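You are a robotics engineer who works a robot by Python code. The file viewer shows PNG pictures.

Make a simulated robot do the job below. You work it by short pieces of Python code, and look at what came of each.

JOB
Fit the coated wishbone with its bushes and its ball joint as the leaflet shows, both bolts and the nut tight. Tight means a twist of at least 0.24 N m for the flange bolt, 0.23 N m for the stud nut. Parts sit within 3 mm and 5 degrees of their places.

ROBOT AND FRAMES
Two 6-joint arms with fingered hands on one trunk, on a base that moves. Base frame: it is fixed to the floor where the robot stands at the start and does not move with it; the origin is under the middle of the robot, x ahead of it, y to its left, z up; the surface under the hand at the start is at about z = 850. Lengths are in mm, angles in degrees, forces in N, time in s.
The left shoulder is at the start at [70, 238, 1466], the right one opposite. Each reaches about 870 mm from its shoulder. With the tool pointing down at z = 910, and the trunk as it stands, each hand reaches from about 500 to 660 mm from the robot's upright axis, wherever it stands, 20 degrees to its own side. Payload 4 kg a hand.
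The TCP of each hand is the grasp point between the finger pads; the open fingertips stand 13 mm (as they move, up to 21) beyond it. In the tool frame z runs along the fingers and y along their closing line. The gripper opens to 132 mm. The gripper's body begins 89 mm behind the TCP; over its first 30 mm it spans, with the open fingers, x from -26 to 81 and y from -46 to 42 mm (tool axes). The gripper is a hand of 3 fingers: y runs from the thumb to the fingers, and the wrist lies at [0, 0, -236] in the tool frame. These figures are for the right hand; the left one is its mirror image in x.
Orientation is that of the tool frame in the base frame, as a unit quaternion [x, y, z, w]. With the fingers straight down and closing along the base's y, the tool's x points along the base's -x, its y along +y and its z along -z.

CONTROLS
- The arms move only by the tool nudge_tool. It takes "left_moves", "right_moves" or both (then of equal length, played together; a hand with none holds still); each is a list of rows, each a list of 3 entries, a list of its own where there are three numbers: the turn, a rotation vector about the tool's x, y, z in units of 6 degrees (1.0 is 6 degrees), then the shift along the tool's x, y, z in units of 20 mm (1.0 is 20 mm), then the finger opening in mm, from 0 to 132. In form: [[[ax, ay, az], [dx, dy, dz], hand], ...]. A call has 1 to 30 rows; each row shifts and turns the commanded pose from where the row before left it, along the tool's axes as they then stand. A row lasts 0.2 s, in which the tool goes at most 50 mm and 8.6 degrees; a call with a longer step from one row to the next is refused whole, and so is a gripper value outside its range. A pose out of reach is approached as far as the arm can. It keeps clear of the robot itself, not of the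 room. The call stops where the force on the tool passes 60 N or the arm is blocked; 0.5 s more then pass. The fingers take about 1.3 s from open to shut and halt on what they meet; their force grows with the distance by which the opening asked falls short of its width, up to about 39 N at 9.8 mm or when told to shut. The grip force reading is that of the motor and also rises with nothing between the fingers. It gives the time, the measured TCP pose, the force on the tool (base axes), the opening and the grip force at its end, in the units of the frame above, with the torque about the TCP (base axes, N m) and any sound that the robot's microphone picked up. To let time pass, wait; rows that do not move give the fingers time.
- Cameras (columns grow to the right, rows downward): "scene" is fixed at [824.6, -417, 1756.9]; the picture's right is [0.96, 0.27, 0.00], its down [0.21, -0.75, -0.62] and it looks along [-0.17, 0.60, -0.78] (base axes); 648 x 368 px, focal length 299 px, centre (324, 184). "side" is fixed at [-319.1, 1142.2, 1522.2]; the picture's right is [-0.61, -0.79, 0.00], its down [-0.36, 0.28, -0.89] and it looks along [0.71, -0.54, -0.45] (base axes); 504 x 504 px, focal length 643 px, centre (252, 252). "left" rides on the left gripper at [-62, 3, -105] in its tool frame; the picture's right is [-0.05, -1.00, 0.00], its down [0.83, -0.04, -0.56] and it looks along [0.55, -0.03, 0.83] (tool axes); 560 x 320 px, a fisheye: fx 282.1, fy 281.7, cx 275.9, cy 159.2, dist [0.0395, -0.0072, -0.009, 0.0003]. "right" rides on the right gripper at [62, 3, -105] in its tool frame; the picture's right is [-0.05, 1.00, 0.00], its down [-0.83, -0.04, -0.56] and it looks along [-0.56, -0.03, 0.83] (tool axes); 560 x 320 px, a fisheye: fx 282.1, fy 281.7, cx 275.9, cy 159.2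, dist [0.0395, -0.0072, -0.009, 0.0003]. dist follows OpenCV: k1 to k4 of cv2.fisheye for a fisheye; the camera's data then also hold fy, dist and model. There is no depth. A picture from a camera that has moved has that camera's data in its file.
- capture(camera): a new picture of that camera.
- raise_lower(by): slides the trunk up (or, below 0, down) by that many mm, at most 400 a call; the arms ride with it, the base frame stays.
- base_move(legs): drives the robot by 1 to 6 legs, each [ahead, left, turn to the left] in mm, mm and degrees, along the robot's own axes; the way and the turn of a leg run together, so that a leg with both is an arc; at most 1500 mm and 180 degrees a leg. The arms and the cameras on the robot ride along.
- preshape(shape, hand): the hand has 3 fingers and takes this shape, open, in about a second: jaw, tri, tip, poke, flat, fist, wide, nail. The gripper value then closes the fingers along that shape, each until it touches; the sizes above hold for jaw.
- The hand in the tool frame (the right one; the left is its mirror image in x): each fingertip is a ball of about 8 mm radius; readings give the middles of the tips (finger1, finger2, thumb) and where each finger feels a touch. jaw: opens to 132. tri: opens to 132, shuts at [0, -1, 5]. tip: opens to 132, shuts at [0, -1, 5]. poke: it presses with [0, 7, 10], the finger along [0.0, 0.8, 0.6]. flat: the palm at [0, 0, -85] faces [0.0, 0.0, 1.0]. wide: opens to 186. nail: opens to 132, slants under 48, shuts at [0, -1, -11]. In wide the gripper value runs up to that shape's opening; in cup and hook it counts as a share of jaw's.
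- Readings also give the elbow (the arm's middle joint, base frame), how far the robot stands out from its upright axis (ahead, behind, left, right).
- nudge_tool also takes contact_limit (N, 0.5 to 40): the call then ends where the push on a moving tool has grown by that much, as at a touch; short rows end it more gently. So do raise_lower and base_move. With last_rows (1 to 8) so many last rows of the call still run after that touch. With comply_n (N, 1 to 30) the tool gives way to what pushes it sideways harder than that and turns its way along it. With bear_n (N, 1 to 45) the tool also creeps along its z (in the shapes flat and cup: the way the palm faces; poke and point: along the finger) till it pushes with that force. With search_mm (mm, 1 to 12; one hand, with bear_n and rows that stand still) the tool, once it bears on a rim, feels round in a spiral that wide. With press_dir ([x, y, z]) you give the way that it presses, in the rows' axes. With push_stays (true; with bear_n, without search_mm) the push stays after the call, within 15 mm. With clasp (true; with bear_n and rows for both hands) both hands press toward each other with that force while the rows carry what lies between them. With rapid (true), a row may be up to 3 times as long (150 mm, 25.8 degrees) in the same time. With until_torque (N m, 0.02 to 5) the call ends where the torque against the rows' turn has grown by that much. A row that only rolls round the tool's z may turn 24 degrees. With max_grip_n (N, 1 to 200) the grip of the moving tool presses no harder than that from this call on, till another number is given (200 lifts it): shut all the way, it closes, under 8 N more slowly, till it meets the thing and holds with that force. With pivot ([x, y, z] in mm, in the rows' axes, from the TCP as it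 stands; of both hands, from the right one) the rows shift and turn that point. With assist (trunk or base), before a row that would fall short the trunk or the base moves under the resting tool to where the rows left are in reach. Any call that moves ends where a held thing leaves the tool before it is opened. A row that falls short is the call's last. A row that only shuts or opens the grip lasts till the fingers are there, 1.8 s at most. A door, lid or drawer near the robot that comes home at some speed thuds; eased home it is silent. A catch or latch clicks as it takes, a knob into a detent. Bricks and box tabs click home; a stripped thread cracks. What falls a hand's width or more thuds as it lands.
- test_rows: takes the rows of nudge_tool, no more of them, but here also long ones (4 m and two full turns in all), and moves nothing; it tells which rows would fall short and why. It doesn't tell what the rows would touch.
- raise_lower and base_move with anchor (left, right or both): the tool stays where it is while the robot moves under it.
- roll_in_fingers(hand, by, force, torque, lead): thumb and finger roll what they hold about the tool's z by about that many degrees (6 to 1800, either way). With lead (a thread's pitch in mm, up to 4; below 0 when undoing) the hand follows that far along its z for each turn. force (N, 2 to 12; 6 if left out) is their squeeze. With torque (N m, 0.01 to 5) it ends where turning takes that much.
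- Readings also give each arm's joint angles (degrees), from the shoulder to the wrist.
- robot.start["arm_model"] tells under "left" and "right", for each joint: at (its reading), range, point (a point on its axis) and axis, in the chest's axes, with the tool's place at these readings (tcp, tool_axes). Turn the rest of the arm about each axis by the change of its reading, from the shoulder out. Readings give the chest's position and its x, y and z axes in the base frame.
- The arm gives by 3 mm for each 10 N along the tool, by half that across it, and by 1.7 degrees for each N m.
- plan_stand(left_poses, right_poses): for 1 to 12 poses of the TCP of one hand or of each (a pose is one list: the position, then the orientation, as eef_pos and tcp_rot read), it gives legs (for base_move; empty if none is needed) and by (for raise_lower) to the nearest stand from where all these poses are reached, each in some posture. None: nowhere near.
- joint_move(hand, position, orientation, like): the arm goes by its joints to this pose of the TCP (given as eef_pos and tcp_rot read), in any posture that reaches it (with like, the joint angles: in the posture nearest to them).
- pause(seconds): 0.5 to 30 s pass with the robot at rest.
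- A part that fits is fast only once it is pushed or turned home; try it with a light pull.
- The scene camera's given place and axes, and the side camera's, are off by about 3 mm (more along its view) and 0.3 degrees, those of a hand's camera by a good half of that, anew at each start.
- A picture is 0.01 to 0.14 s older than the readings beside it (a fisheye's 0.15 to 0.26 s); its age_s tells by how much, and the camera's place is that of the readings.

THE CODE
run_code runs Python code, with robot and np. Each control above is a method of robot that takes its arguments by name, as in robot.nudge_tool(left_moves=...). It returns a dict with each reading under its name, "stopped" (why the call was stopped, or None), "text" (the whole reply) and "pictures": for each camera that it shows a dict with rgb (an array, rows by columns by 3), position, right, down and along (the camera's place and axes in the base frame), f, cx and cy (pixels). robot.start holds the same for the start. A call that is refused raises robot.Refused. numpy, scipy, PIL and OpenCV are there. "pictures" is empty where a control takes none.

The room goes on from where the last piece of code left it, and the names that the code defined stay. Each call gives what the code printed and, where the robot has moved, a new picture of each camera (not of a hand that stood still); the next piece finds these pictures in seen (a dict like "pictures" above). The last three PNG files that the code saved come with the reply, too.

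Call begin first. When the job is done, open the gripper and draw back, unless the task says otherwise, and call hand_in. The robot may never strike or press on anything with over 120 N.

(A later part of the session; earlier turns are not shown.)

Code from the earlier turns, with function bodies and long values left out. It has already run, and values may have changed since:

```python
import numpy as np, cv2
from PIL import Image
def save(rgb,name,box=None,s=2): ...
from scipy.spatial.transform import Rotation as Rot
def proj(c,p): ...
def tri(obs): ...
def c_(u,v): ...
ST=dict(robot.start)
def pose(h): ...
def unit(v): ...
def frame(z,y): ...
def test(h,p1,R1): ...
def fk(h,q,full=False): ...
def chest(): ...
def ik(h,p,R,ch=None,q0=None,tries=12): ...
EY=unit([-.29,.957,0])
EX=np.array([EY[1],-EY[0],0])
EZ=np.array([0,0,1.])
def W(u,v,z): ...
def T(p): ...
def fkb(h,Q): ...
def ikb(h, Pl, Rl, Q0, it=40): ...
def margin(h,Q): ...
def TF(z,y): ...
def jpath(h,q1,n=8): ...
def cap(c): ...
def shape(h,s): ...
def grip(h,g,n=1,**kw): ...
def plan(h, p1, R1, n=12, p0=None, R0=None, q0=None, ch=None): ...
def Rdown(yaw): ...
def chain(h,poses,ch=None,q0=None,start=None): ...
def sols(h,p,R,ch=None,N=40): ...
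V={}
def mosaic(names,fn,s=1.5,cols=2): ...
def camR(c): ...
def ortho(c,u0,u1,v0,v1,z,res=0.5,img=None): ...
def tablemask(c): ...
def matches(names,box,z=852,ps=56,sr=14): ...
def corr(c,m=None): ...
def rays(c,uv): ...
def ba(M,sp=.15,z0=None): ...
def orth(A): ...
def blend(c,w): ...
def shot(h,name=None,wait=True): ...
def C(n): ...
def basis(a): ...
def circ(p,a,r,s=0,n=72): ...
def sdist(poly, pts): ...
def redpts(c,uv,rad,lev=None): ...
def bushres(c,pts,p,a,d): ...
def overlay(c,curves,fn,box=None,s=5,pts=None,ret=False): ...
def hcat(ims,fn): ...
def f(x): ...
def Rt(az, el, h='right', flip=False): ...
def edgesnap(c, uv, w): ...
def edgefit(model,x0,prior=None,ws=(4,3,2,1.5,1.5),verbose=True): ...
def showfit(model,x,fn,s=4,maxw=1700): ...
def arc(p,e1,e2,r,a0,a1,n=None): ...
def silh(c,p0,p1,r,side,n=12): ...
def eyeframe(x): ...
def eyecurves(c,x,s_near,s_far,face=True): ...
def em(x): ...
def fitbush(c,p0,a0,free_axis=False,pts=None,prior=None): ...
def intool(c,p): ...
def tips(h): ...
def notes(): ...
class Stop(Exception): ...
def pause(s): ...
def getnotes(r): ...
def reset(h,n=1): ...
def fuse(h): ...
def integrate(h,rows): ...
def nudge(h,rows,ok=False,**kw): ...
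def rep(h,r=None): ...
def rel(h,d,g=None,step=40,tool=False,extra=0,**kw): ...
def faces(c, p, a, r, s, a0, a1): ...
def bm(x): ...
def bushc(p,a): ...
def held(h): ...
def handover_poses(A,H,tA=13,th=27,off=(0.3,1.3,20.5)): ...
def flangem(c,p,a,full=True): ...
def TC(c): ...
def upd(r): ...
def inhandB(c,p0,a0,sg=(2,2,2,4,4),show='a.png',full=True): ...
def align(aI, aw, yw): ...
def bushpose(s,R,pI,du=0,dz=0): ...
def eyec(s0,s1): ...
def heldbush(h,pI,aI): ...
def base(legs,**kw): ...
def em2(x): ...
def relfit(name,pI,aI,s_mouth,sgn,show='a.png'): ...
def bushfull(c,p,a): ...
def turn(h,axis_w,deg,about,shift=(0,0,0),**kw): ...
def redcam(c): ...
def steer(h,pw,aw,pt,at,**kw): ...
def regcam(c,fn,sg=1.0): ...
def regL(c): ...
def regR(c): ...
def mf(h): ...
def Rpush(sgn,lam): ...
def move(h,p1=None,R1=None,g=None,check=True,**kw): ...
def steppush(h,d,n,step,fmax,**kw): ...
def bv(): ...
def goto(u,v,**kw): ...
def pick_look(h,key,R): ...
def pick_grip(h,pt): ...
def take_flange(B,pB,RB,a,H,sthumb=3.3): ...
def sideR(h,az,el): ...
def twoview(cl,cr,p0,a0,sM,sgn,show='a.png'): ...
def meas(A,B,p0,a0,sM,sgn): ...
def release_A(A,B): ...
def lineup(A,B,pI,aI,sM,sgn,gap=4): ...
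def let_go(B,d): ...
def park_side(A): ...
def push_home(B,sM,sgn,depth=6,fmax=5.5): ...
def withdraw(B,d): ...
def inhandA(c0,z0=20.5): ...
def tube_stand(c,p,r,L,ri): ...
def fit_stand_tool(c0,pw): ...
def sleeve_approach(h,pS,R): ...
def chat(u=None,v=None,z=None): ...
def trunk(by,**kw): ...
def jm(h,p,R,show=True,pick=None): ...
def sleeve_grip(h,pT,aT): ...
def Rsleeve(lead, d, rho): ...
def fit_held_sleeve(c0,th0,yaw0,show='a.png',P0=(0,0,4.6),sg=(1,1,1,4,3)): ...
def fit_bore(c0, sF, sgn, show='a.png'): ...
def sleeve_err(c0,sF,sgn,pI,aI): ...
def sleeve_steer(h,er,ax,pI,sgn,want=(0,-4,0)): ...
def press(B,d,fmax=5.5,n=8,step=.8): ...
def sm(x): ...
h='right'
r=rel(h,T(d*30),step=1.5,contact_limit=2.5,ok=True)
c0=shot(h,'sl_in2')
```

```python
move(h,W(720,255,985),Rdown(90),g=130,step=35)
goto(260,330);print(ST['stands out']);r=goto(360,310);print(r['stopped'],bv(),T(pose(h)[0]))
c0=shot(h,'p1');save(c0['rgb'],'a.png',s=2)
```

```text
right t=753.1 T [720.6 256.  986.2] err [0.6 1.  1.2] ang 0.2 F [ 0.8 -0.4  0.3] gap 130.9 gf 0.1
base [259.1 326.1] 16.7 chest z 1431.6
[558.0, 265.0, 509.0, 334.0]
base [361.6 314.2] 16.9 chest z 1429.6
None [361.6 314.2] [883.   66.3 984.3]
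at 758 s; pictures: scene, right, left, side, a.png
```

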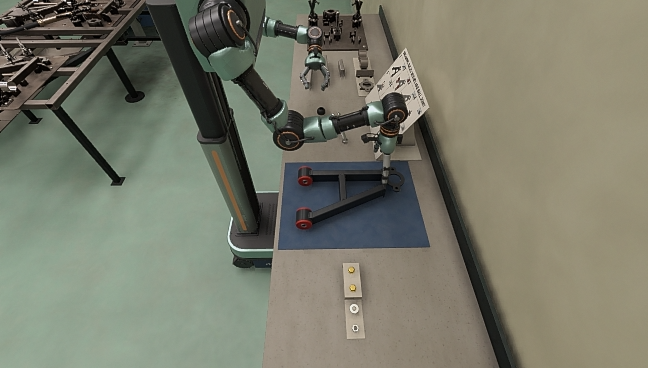

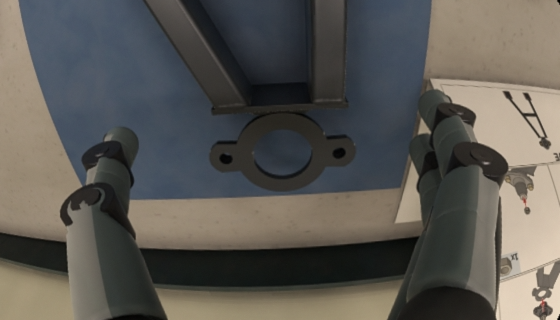

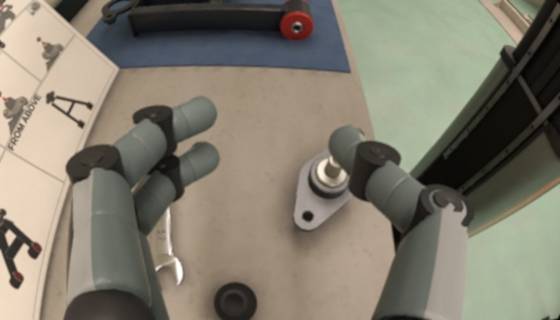

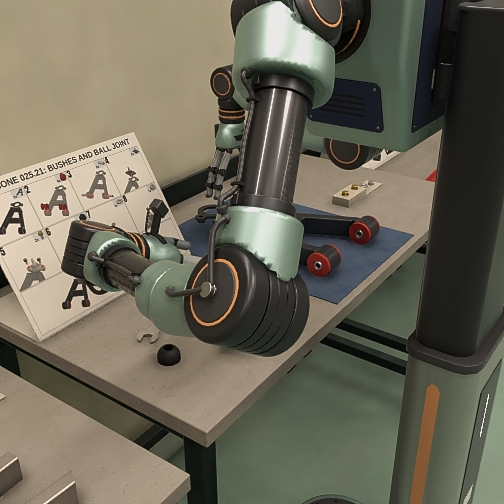

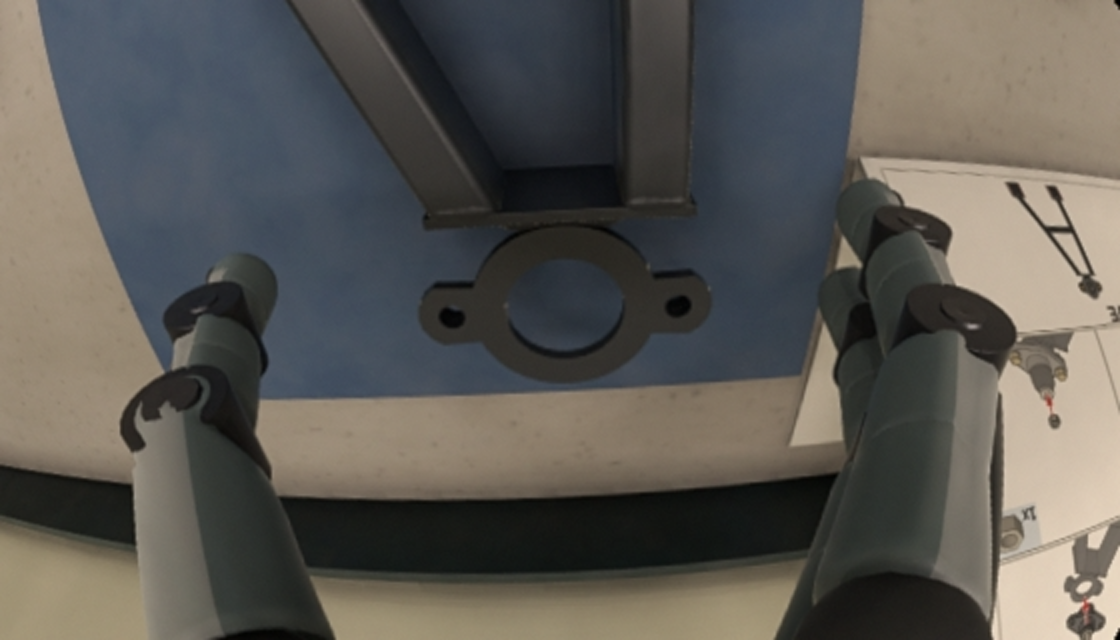

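```python
for nm,p,yaw in [('p2',(900,62,945),90),('p3',(945,62,945),90),('p4',(940,55,945),10),('p5',(940,62,945),155)]:
    move(h,W(*p),Rdown(yaw),step=25,astep=8);pause(.5);shot(h,nm)
save(np.vstack([np.hstack([V['p2']['rgb'],V['p3']['rgb']]),np.hstack([V['p4']['rgb'],V['p5']['rgb']])]),'a.png',s=1.5)
```

```text
right t=758.4 T [898.7  61.1 944.6] err [-1.3 -0.9 -0.4] ang 0.1 F [ 0.3 -0.3 -0.1] gap 130.9 gf 0.2
right t=760.2 T [944.4  61.1 945.2] err [-0.6 -0.9  0.2] ang 0.1 F [ 0.4 -0.   0. ] gap 130.9 gf 0.0
right t=763.5 T [939.1  54.9 946.2] err [-0.9 -0.1  1.2] ang 0.3 F [0.  0.  0.1] gap 130.9 gf 0.0
right t=768.7 T [939.5  62.3 945.7] err [-0.5  0.3  0.7] ang 0.3 F [-0.6  0.4  0.5] gap 130.9 gf 0.1
at 770 s; pictures: scene, right, side, a.png
```

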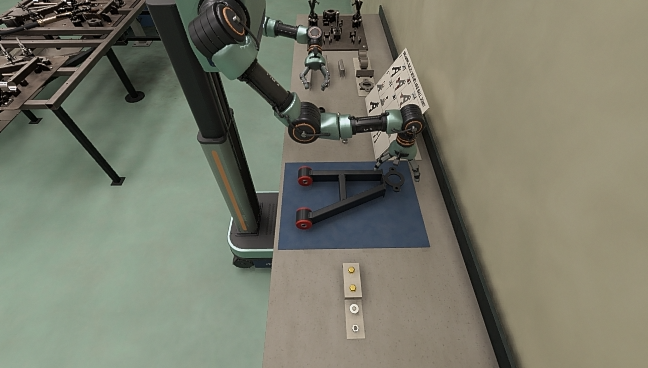

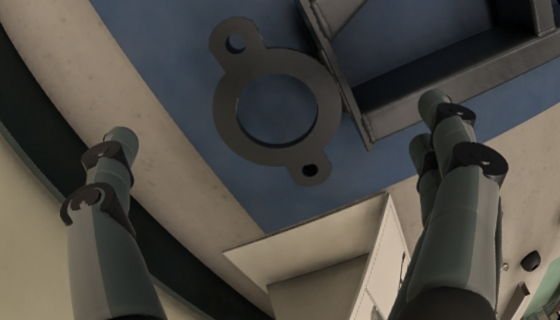

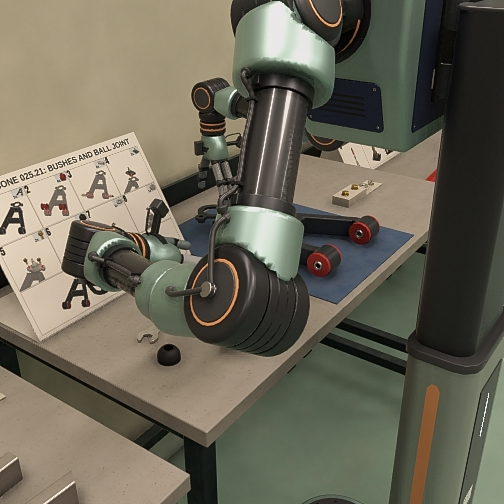

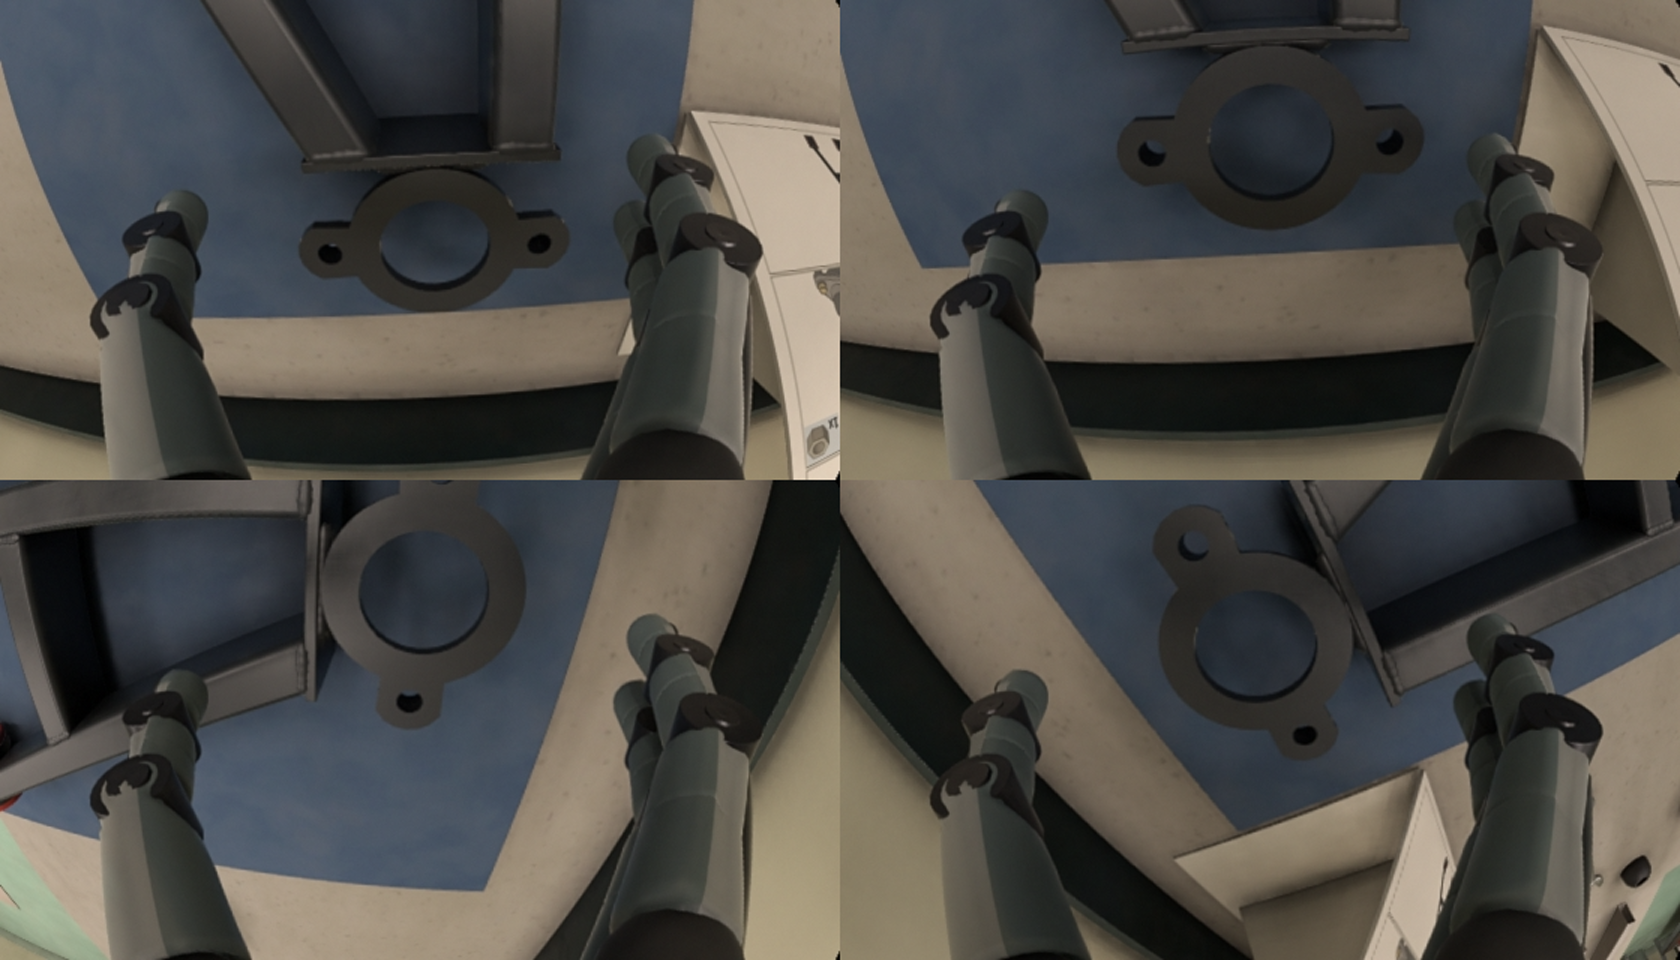

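```python
cs={k:C(V[k]) for k in ('p1','p2','p3','p4','p5')}
hR,e1=tri([(cs['p2'],220,168.7),(cs['p3'],208,102),(cs['p4'],272.7,148),(cs['p5'],235.3,42.7),(cs['p1'],226,158.5)])
hL,e2=tri([(cs['p2'],359.3,162),(cs['p3'],366.7,94.7),(cs['p5'],309.3,170.7),(cs['p1'],339.5,153)])
print(T(hR),e1,T(hL),e2,np.linalg.norm(hL-hR))
def plate_frame(x):
    ya=np.radians(x[3]);ev=unit(EY*np.cos(ya)-EX*np.sin(ya)+EZ*np.radians(x[9]));eu=unit(np.cross(ev,EZ)+EZ*np.radians(x[8]));n=np.cross(eu,ev);return W(*x[:3]),eu,ev,unit(n)
def mplate(x,cams=None):
    p,eu,ev,n=plate_frame(x);out=[]
    for c in (cams or cs.values()):
        out+=[faces(c,p,n,x[4],0,0,354),(c,arc(p,eu,ev,x[5],-55,55))]
        for s in (-1,1):
            k=faces(c,p+ev*s*x[6],n,x[7],0,0,345)
            q=proj(c,k[1])
            if q[:,1].min()>3: out.append((c,k[1][::3]))
    return out
m0=T((hR+hL)/2)
XP=edgefit(mplate,[m0[0],m0[1],m0[2],0,24,37,np.linalg.norm(hL-hR)/2,5,0,0],prior=lambda x:x[8:]/1.0,ws=(3,2,1.5,1.5));showfit(mplate,XP,'a.png',s=3)
```

```text
[941.9  24.3 904.6] [0.2, 0.6, 0.3, 0.9, 1.2] [942.  113.7 905.2] [0.4, 0.6, 0.2, 0.7] 89.45792214248189
fit [941.85, 68.87, 904.52, -0.03, 23.25, 36.85, 44.72, 5.14, 0.12, 0.33] rms 0.69 n 544
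at 770 s; pictures: none, as the robot has not moved
```

View /tmp/a.png

```text
The path /tmp/a.png does not exist. Please provide a valid path.
```

```python
import os;print(os.getcwd())
showfit(lambda x:mplate(x,[cs['p3'],cs['p5']]),XP,'b.png',s=4)
```

```text
/workdir/runs/start0
at 770 s; pictures: b.png
```

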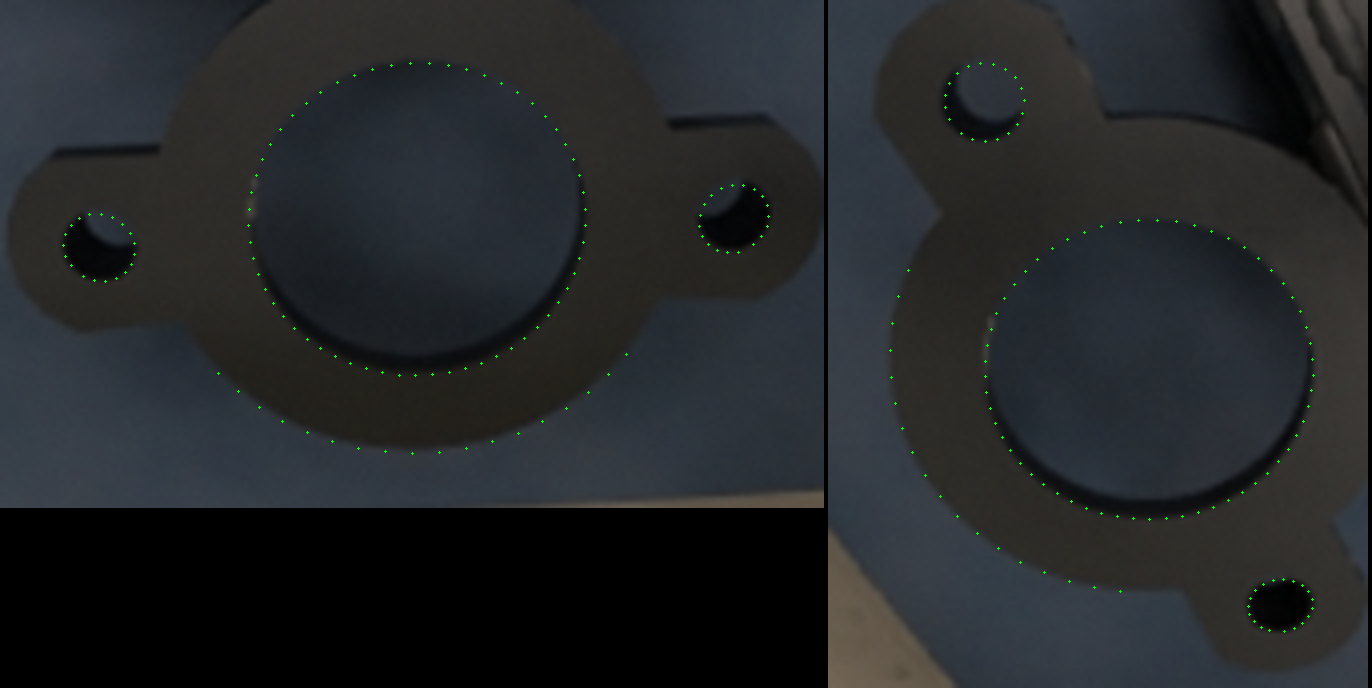

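```python
move(h,W(880,62,985),Rdown(90),step=25,astep=8)
goto(200,330);goto(150,650);print(T(pose(h)[0]))
move(h,W(560,400,985),Rdown(90),step=25,astep=8);shot(h,'b1');print(ST['right_joint angles'])
```

```text
right t=772.1 T [878.5  63.8 984.7] err [-1.5  1.8 -0.3] ang 0.2 F [-0.1  0.   0.6] gap 130.9 gf 0.1
base [200.3 325.6] 16.9 chest z 1430.7
base [152.  645.8] 16.4 chest z 1430.7
[667.8 396.5 985.6]
Traceback (most recent call last):
  File "code137", line 3, in <module>
    move(h,W(560,400,985),Rdown(90),step=25,astep=8);shot(h,'b1');print(ST['right_joint angles'])
    ~~~~^^^^^^^^^^^^^^^^^^^^^^^^^^^^^^^^^^^^^^^^^^^^
  File "code61", line 10, in move
    if e>2: raise Stop('plan fails %s %s %s'%(e,m,q))
            ^^^^^^^^^^^^^^^^^^^^^^^^^^^^^^^^^^^^^^^^^
Stop: plan fails 2.4 0.0 [   2.8    2.3    0.   112.6    2.5 -115.   -89.3]
at 777 s; pictures: scene, right, left, side
```

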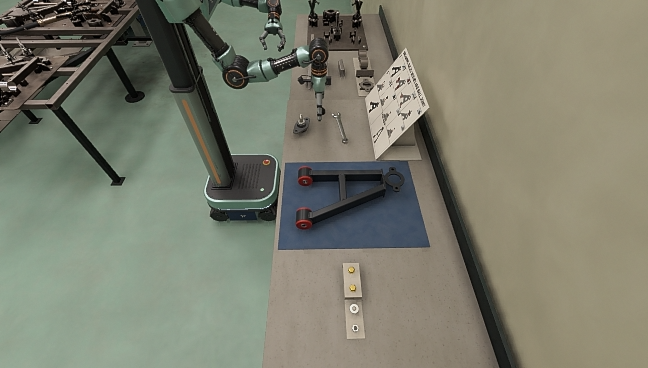

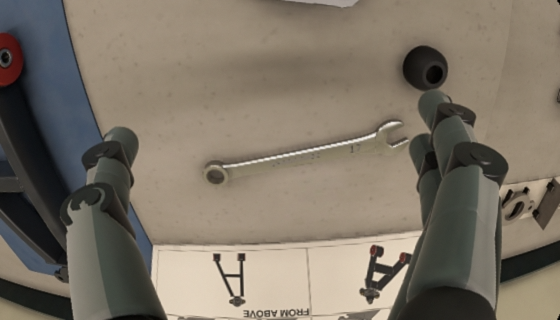

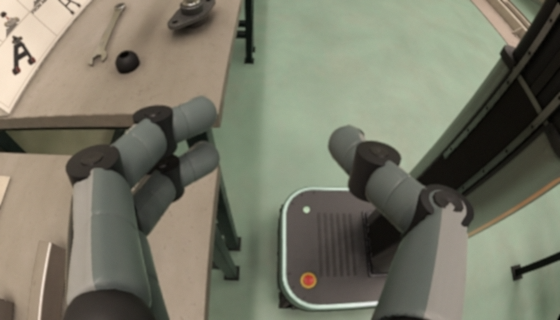

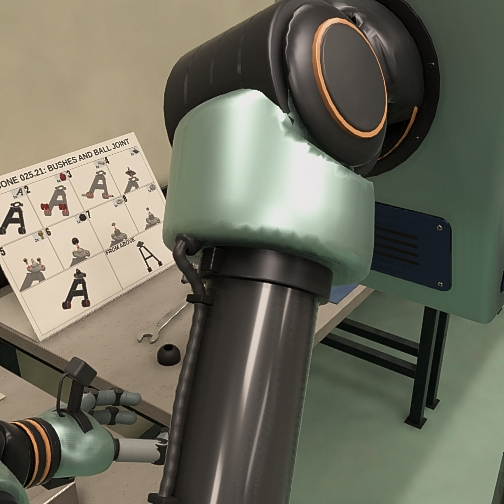

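```python
goto(45,650);print(T(pose(h)[0]));shot(h,'b1')
for nm,p,yaw in [('b2',(545,400,950),90),('b3',(588,420,965),10),('b4',(588,385,965),160)]:
    move(h,W(p[0],p[1],975),Rdown(yaw),step=25,astep=8,quiet=True);move(h,W(*p),Rdown(yaw),step=25,astep=8);shot(h,nm)
save(np.vstack([np.hstack([V['b1']['rgb'],V['b2']['rgb']]),np.hstack([V['b3']['rgb'],V['b4']['rgb']])]),'a.png',s=1.5)
```

```text
base [ 38.7 650.7] 16.8 chest z 1431.1
[558.5 401.9 985.9]
right t=780.3 T [544.9 398.8 951.1] err [-0.1 -1.2  1.1] ang 0.1 F [-0.3 -0.3  0.7] gap 130.9 gf 0.0
right t=784.1 T [588.5 420.2 963.1] err [ 0.5  0.2 -1.9] ang 0.2 F [ 0.9  0.  -0.2] gap 130.9 gf 0.1
right t=789.4 T [589.3 384.8 964.1] err [ 1.3 -0.2 -0.9] ang 0.3 F [ 1.1  0.4 -0.4] gap 130.9 gf 0.0
at 790 s; pictures: scene, right, left, side, a.png
```

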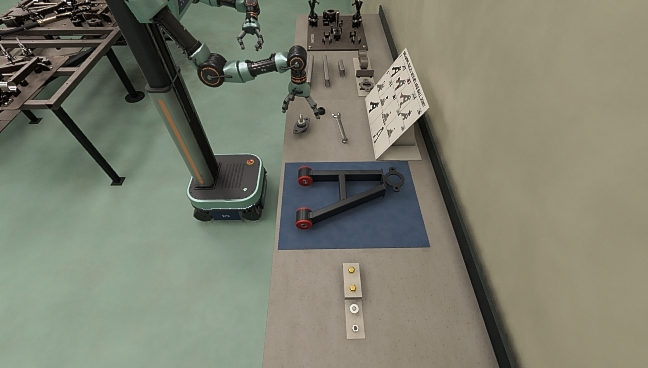

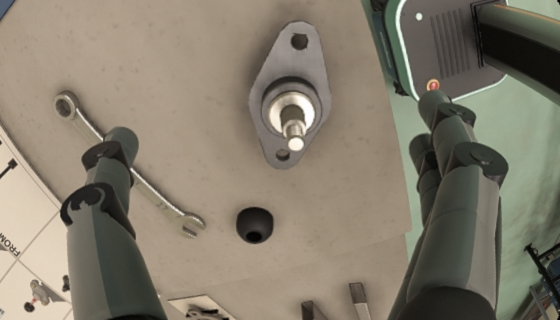

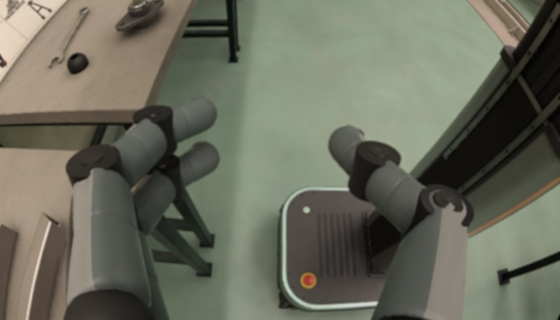

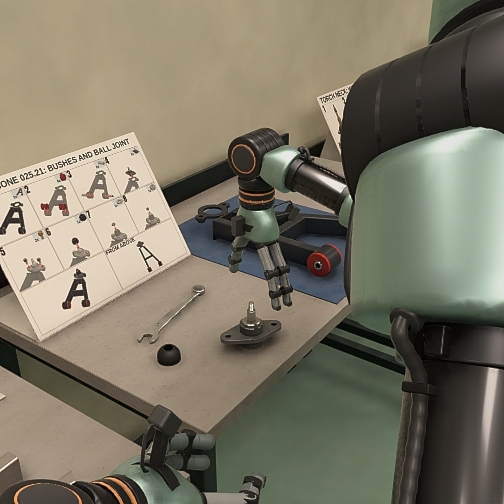

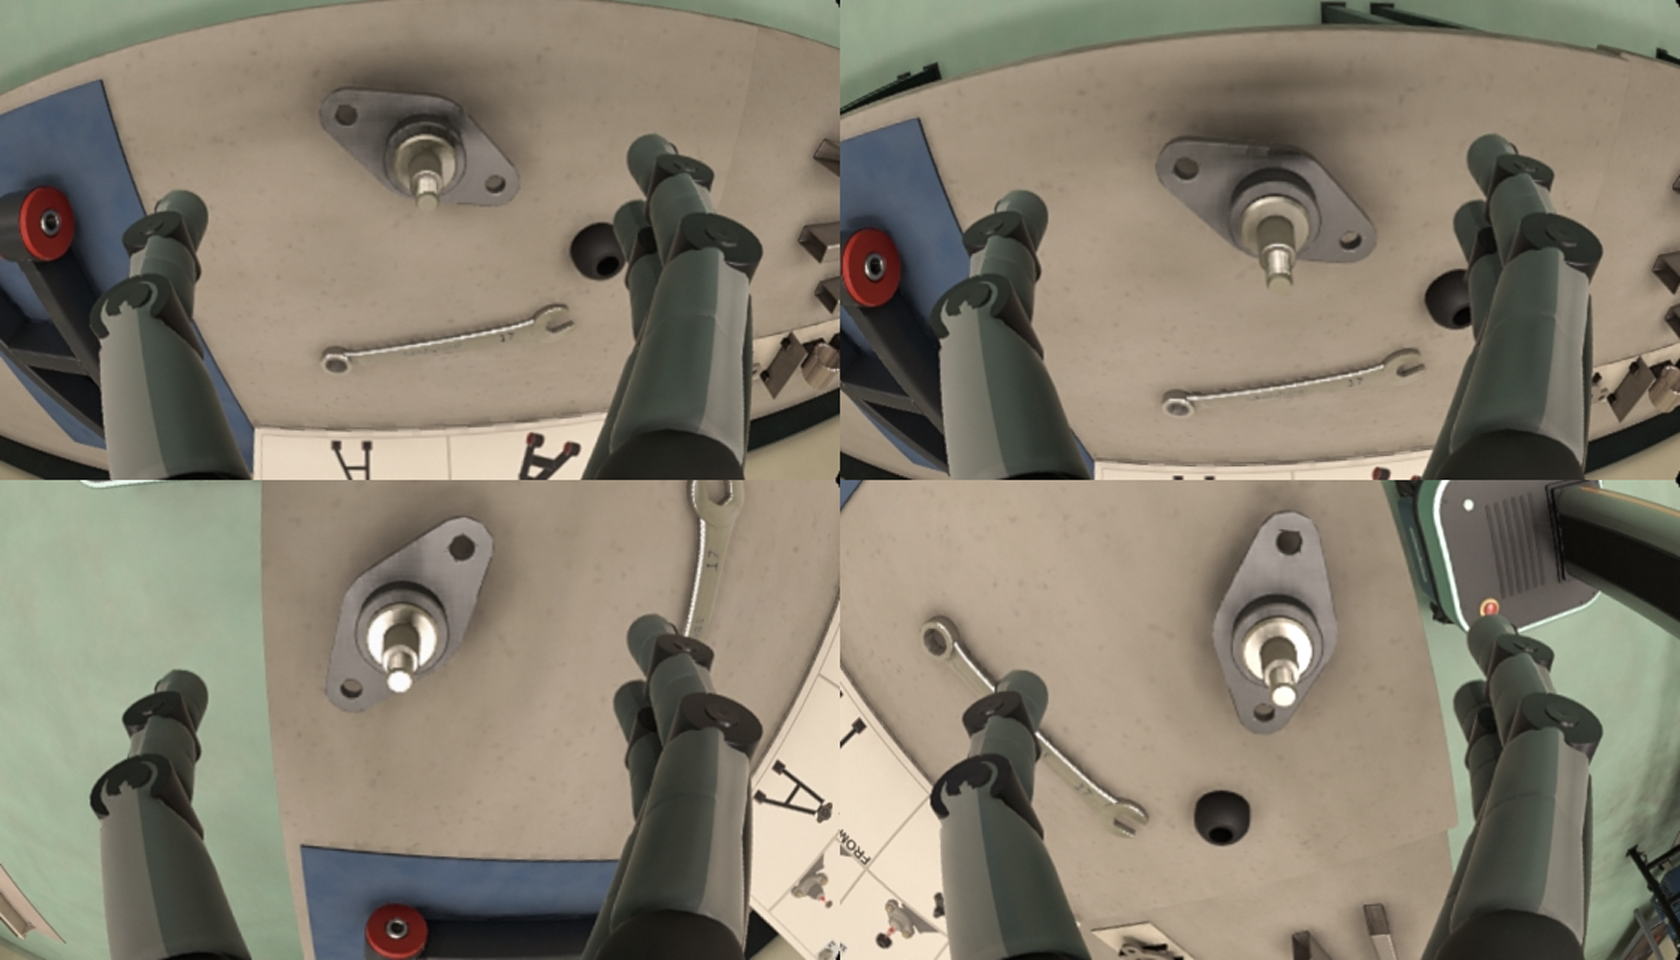

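```python
cb={k:C(V[k]) for k in ('b1','b2','b3','b4')}
f=lambda k,x,y:(cb[k],(x%840)/1.5-.17,(y%480)/1.5-.17)
A_,e1=tri([f('b1',346,116),f('b2',1186,168),f('b3',351,687),f('b4',1289,542)])
B_,e2=tri([f('b1',495,184),f('b2',1350,240),f('b3',462,547),f('b4',1264,713)])
S_,e3=tri([f('b1',428,202),f('b2',1280,282),f('b3',399,681),f('b4',1284,695)])
print(T(A_),e1,T(B_),e2,T(S_),e3,np.linalg.norm(A_-B_),T((A_+B_)/2))
ims=[np.array(Image.fromarray(V['b2']['rgb']).crop((200,80,370,205)).resize((170*6,125*6),Image.BICUBIC))]
sd=cap('side');ims.append(np.array(Image.fromarray(sd['rgb']).crop((212,290,292,360)).resize((800,700),Image.BICUBIC)))
hcat(ims,'b.png')
```

```text
[562.8 367.5 876.9] [0.8, 0.3, 0.4, 0.3] [607.5 446.3 877.3] [0.8, 0.1, 0.2, 0.8] [584.9 406.9 935.6] [0.6, 0.5, 0.6, 0.6] 90.61039554521521 [585.1 406.9 877.1]
at 790 s; pictures: b.png
```

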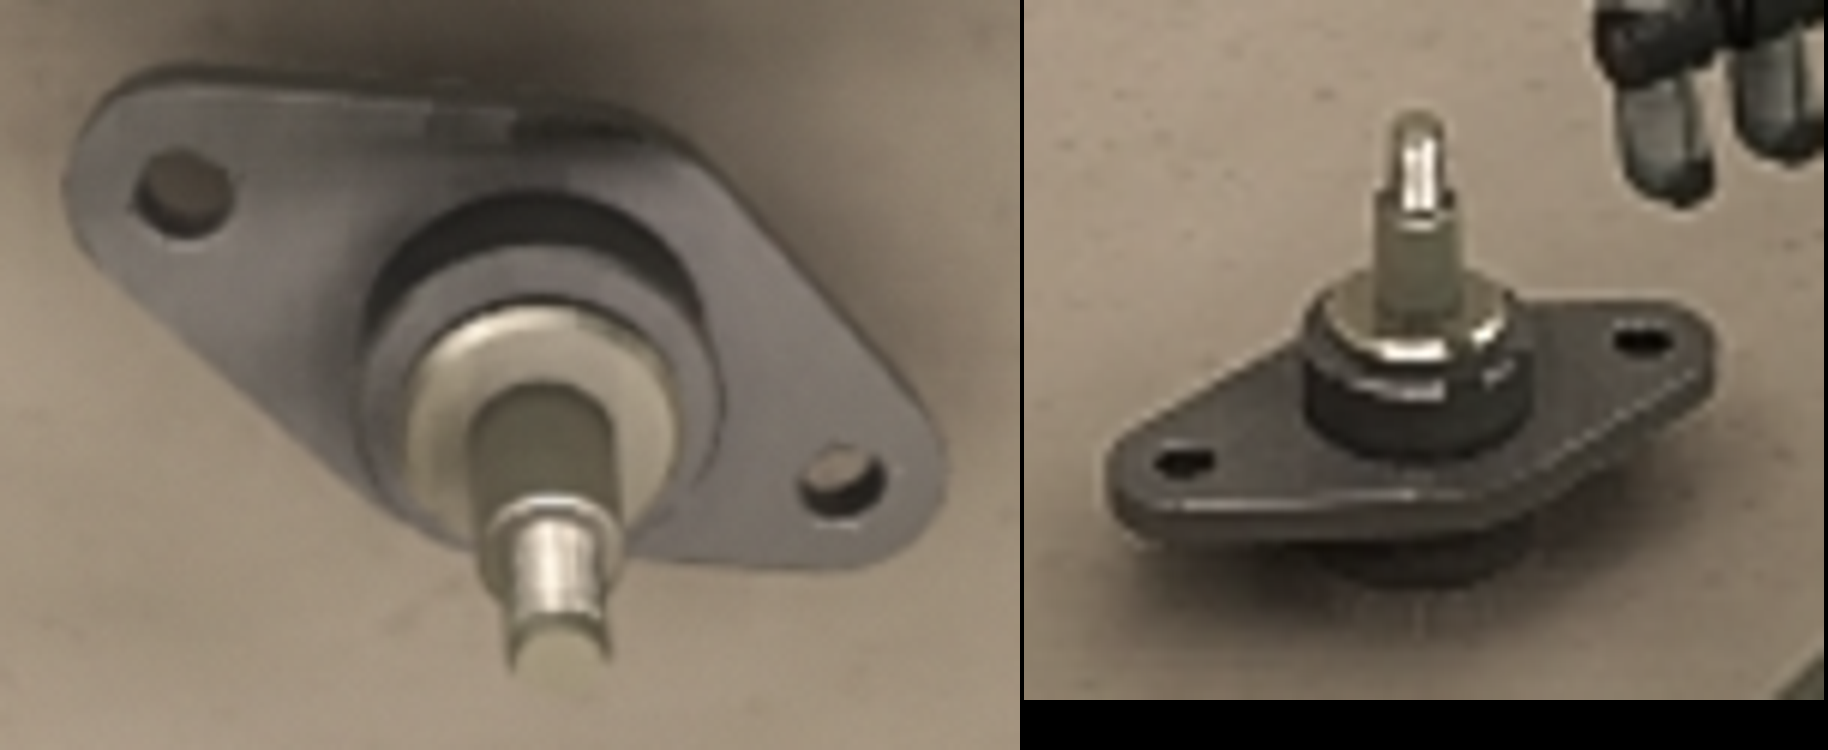

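```python
def bjcurves(c,p,n,ev,g,full=True):
    # p: centre of the flange's top; g: hole dist, hole r, collar r, collar h, cap r, cap h, stud r, stud h
    out=[]
    for s in (-1,1): out.append(faces(c,p+ev*s*g[0],n,g[1],0,0,345))
    out=[(c,k[::3]) for c,k in out]
    out+=[faces(c,p,n,g[2],0,120,240),faces(c,p,n,g[2],g[3],120,240),faces(c,p,n,g[4],g[3],110,250),faces(c,p,n,g[6],g[5],120,240)]
    return out
def mbj(x,cams=None):
    ya=np.radians(x[3]);ev=EX*np.cos(ya)+EY*np.sin(ya);out=[]
    for c in (cams or cb.values()): out+=bjcurves(c,W(*x[:3]),EZ,ev,x[4:])
    return out
x0=[585.1,406.9,877.1,60.4,45.2,5.2,22,13,17,18,8.5]
showfit(lambda x:mbj(x,[cb['b2'],cb['b3']]),np.array(x0),'a.png',s=6)
```

```text
at 790 s; pictures: a.png
```

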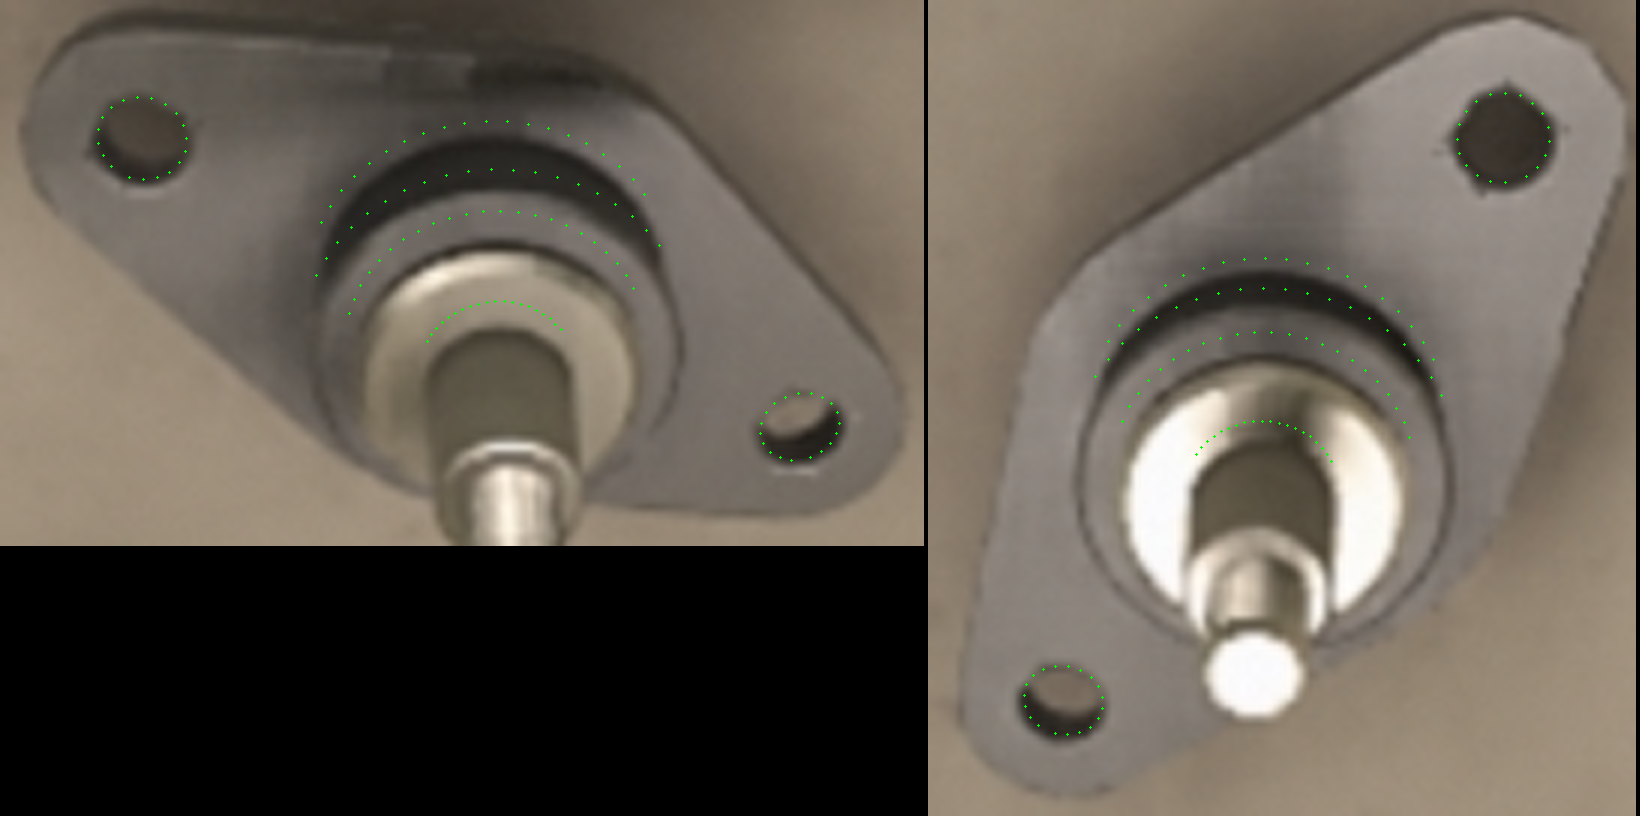

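```python
def mbj(x,cams=None):
    ya=np.radians(x[3]);ev=EX*np.cos(ya)+EY*np.sin(ya);out=[];p=W(*x[:3])
    for c in (cams or cb.values()):
        out+=bjcurves(c,p,EZ,ev,x[4:11])+[faces(c,p,EZ,x[8],x[7]+2,60,110),faces(c,p,EZ,x[8],x[7]+2,250,300),faces(c,p,EZ,x[11],x[12],120,240)]
    return out
x0=[585.1,406.9,877.1,60.4,45.2,5.5,20.5,14,15.2,21,7.5,7,41]
XB=edgefit(mbj,x0,ws=(2.5,2,1.5,1.5));showfit(lambda x:mbj(x,[cb['b2'],cb['b3']]),XB,'a.png',s=6)
```

```text
fit [585.19, 406.85, 877.62, 60.38, 45.16, 5.74, 20.76, 17.04, 14.73, 22.5, 8.28, 6.28, 40.87] rms 0.66 n 599
at 790 s; pictures: a.png
```

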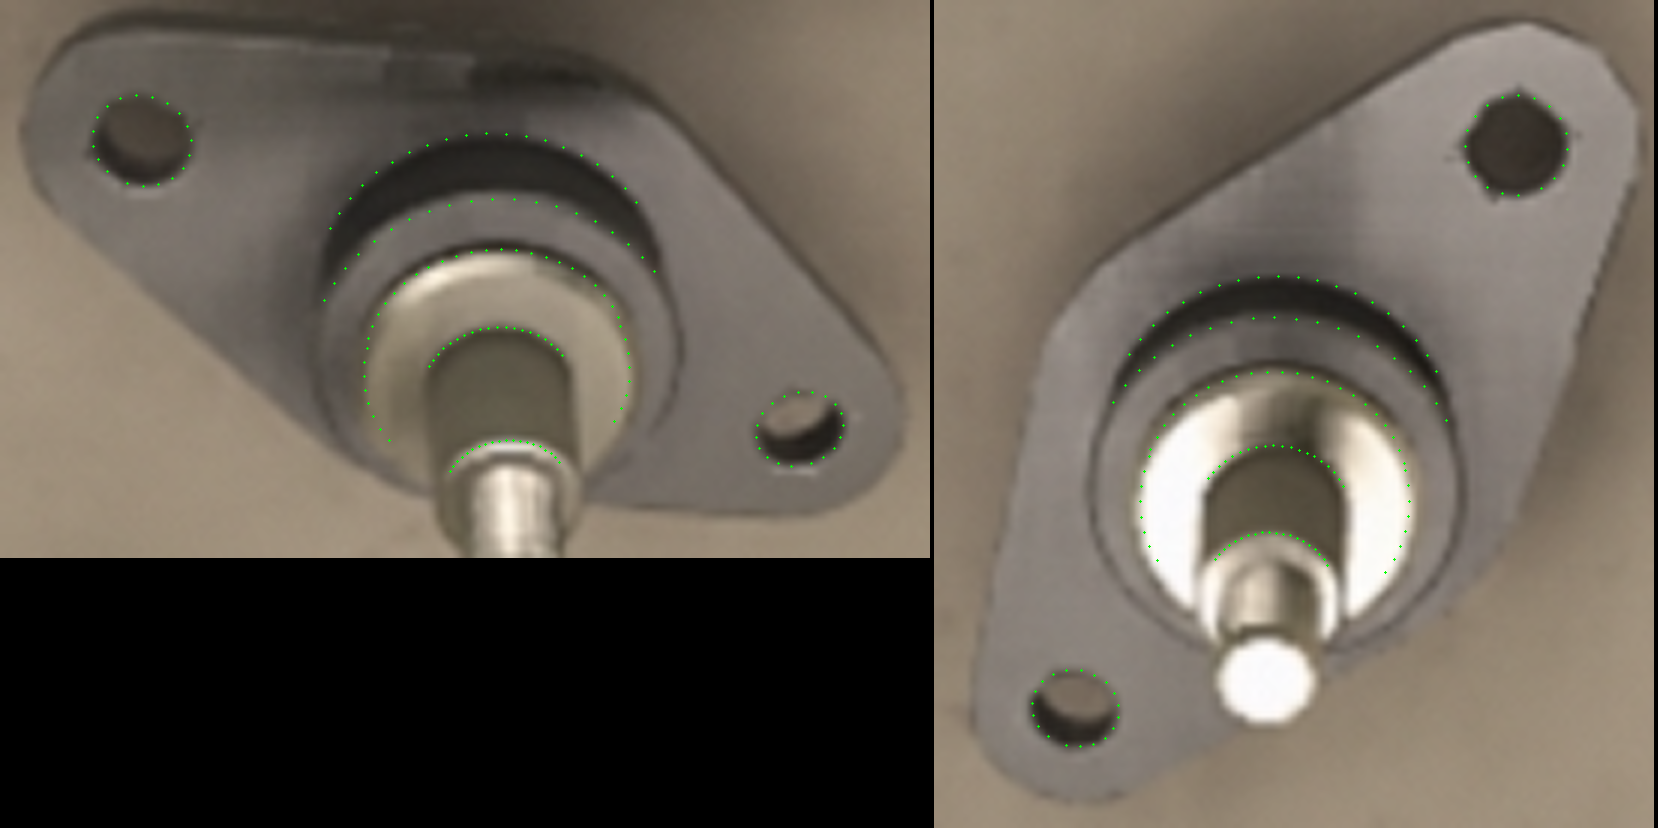

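```python
RB=Rdown(-29.6)
move(h,W(585.2,406.9,975),RB,g=70,step=25,astep=8,quiet=True)
move(h,W(585.2,406.9,925),RB,g=62,step=15);c0=shot(h,'b5');tips(h)
def fit_bj(c0,p0,n0,ev0,show='a.png',sg=(2,2,1,2,1,1),ears=(1,),ws=(3,2,1.5,1.5)):
    ct=TC(c0)
    def un(x):
        Rr=Rot.from_rotvec(np.radians([x[4],x[5],x[3]])).as_matrix();return np.array(p0)+x[:3],Rr@n0,Rr@ev0
    def m(x):
        p,n,ev=un(x);out=[(ct,faces(ct,p+ev*s*45.16,n,5.7,0,0,345)[1][::2]) for s in ears]
        out+=[faces(ct,p,n,20.7,0,140,220),faces(ct,p,n,8.28,22.5,120,240),faces(ct,p,n,6.28,40.87,120,240)]
        return out
    x=edgefit(m,np.zeros(6),prior=lambda x:x/np.array(sg),ws=ws)
    if show: showfit(m,x,show,s=5)
    p,n,ev=un(x);print('p',p,'n',n*57.3,'ear yaw %.1f'%np.degrees(np.arctan2(ev[1],ev[0])));return p,n,ev
try: Rot
except NameError: from scipy.spatial.transform import Rotation as Rot
pB,nB,vB=fit_bj(c0,c0['tR'].T@(W(*XB[:3])-c0['tp']),np.array([0,0,-1.]),np.array([1.,0,0]),ears=(1,-1))
```

```text
Traceback (most recent call last):
  File "code142", line 2, in <module>
    move(h,W(585.2,406.9,975),RB,g=70,step=25,astep=8,quiet=True)
    ~~~~^^^^^^^^^^^^^^^^^^^^^^^^^^^^^^^^^^^^^^^^^^^^^^^^^^^^^^^^^
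  File "code61", line 10, in move
    if e>2: raise Stop('plan fails %s %s %s'%(e,m,q))
            ^^^^^^^^^^^^^^^^^^^^^^^^^^^^^^^^^^^^^^^^^
Stop: plan fails 552.8 0.0 [  25.5    1.     0.    80.2    0.9 -105.7 -172. ]
at 790 s; pictures: none, as the robot has not moved
```

```python
RB=Rdown(-29.6)
move(h,W(585.2,406.9,975),Rdown(70),g=70,step=25,astep=8,quiet=True)
move(h,W(585.2,406.9,975),RB,g=70,step=25,astep=8,quiet=True)
move(h,W(585.2,406.9,925),RB,g=62,step=15);c0=shot(h,'b5');tips(h)
def fit_bj(c0,p0,n0,ev0,show='a.png',sg=(2,2,1,2,1,1),ears=(1,),ws=(3,2,1.5,1.5)):
    ct=TC(c0)
    def un(x):
        Rr=Rot.from_rotvec(np.radians([x[4],x[5],x[3]])).as_matrix();return np.array(p0)+x[:3],Rr@n0,Rr@ev0
    def m(x):
        p,n,ev=un(x);out=[(ct,faces(ct,p+ev*s*45.16,n,5.7,0,0,345)[1][::2]) for s in ears]
        out+=[faces(ct,p,n,20.7,0,140,220),faces(ct,p,n,8.28,22.5,120,240),faces(ct,p,n,6.28,40.87,120,240)]
        return out
    x=edgefit(m,np.zeros(6),prior=lambda x:x/np.array(sg),ws=ws)
    if show: showfit(m,x,show,s=5)
    p,n,ev=un(x);print('p',p,'n',n*57.3,'ear yaw %.1f'%np.degrees(np.arctan2(ev[1],ev[0])));return p,n,ev
try: Rot
except NameError: from scipy.spatial.transform import Rotation as Rot
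pB,nB,vB=fit_bj(c0,c0['tR'].T@(W(*XB[:3])-c0['tp']),np.array([0,0,-1.]),np.array([1.,0,0]),ears=(1,))
```

```text
right t=797.0 T [587.2 408.1 923.8] err [ 2.   1.2 -1.2] ang 0.2 F [-0.9 -0.  -0.6] gap 61.1 gf 0.0
   tips [[12.4, 39.5, 4.9], [-12.7, 39.1, 5.6], [0.3, -40.0, 3.4]] touch None gap 61.1 gf 0.0
fit [1.12, 1.71, 0.24, -0.57, -1.5, 0.2] rms 0.61 n 84
p [-0.9  0.4 46.4] n [ -0.2  -1.5 -57.3] ear yaw -0.6
at 797 s; pictures: scene, right, side, a.png
```

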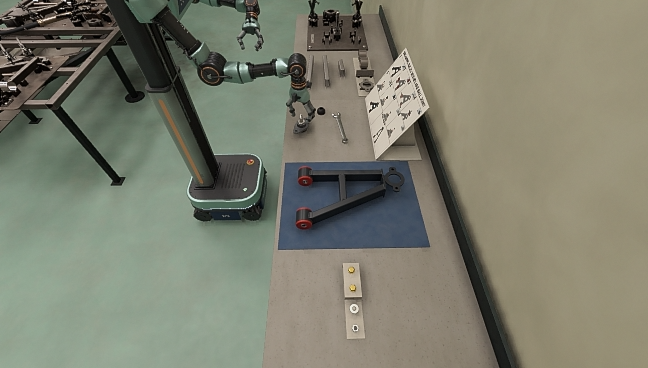

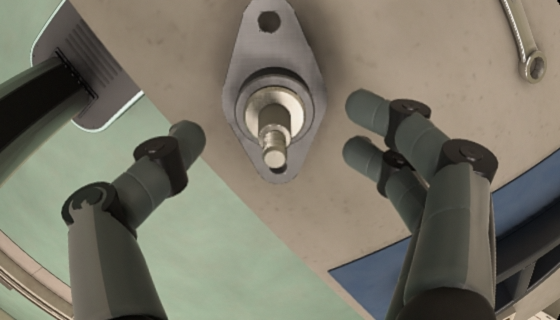

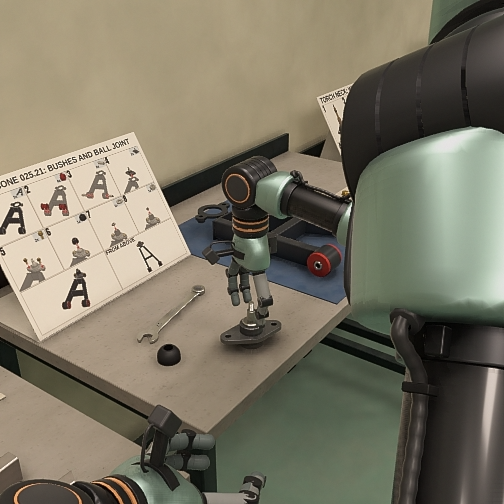

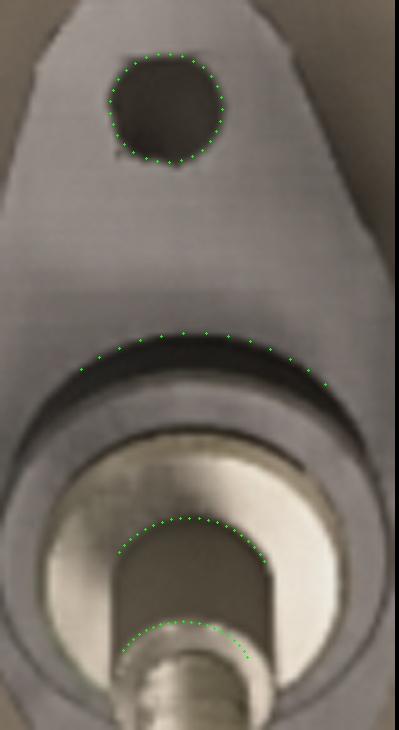

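```python
rel(h,[-.6,-.4,0],tool=True)
grip(h,52);rel(h,[0,0,-24],step=8);F0=pause(1);print(ST['right_ft_force'],ST.get('right_mean force'))
rel(h,[0,0,-7.7],step=2,contact_limit=2.5);tips(h)
grip(h,0,max_grip_n=6,n=3);tips(h);grip(h,0,max_grip_n=20,n=3);tips(h)
c0=shot(h,'b6');pB,nB,vB=fit_bj(c0,[0,.8,15.5],np.array([0,0,-1.]),np.array([1.,0,0]))
rel(h,[0,0,8],step=2);tips(h);print(ST['right_ft_force'])
c0=shot(h,'b7');pB,nB,vB=fit_bj(c0,pB,nB,vB,show=None)
pause(4);print(ST.get('right_mean force'),ST['right_ft_force']);tips(h)
c0=shot(h,'b8');pB,nB,vB=fit_bj(c0,pB,nB,vB,show='b.png')
```

```text
right t=798.1 T [583.8 406.9 924. ] F [-0.3  0.2  0.9] Tq [-0.0, 0.02, 0.0] gap 61.1 gf 0.1
right t=800.1 T [584.3 406.3 899.7] F [-0.5  0.1 -0.8] Tq [0.02, -0.01, 0.03] gap 50.7 gf 0.1
[0.4, 0.6, -0.7] [-0.1, -0.25, 0.16]
right t=802.5 T [585.1 406.3 891.9] F [-0.3  0.5  0.3] Tq [0.0, 0.01, -0.04] gap 50.7 gf 0.2
   tips [[11.9, 33.4, 5.5], [-12.0, 33.1, 5.8], [-0.1, -35.6, 3.9]] touch None gap 50.7 gf 0.2
   tips [[11.6, 29.2, 5.4], [-11.7, 27.6, 5.5], [-0.2, -28.2, 3.9]] touch [[6.7, 27.9, 14.5], [-6.7, 28.0, 14.5], [0.4, -21.4, 4.2]] gap 38.5 gf 6.5
   tips [[11.6, 29.2, 5.4], [-11.7, 28.6, 6.3], [-0.6, -27.2, 4.5]] touch [[6.3, 29.1, 15.6], [-6.8, 29.5, 14.8], [-0.2, -25.1, 9.2]] gap 39.1 gf 20.1
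fit [1.18, -0.75, -0.66, -0.31, -0.19, 0.52] rms 0.54 n 87
p [ 1.2  0.  14.8] n [ -0.5  -0.2 -57.3] ear yaw -0.3
right t=806.8 T [584.3 408.4 900.4] F [ 0.8 -1.  -5.5] Tq [0.0, 0.01, 0.0] gap 37.9 gf 20.1
   tips [[11.6, 29.2, 5.4], [-11.7, 28.6, 6.3], [-0.6, -27.2, 4.5]] touch [[7.0, 29.4, 15.3], [-7.3, 27.9, 14.6], [-0.7, -25.0, 9.4]] gap 37.9 gf 20.1
[1.0, -0.7, -5.5]
fit [0.06, -0.08, -0.05, 0.01, 0.3, 0.17] rms 0.56 n 88
p [ 1.2 -0.  14.8] n [ -0.7   0.1 -57.3] ear yaw -0.3
[-0.02, -0.12, -6.48] [0.0, -0.5, -6.7]
   tips [[11.6, 29.2, 5.4], [-11.7, 28.6, 6.3], [-0.6, -27.2, 4.5]] touch [[6.8, 29.5, 15.2], [-7.9, 28.0, 15.0], [0.5, -25.8, 8.4]] gap 37.9 gf 20.0
fit [0.0, -0.06, 0.0, 0.06, 0.11, 0.05] rms 0.56 n 88
p [ 1.3 -0.1 14.8] n [ -0.7   0.2 -57.3] ear yaw -0.2
at 812 s; pictures: scene, right, side, a.png, b.png
```

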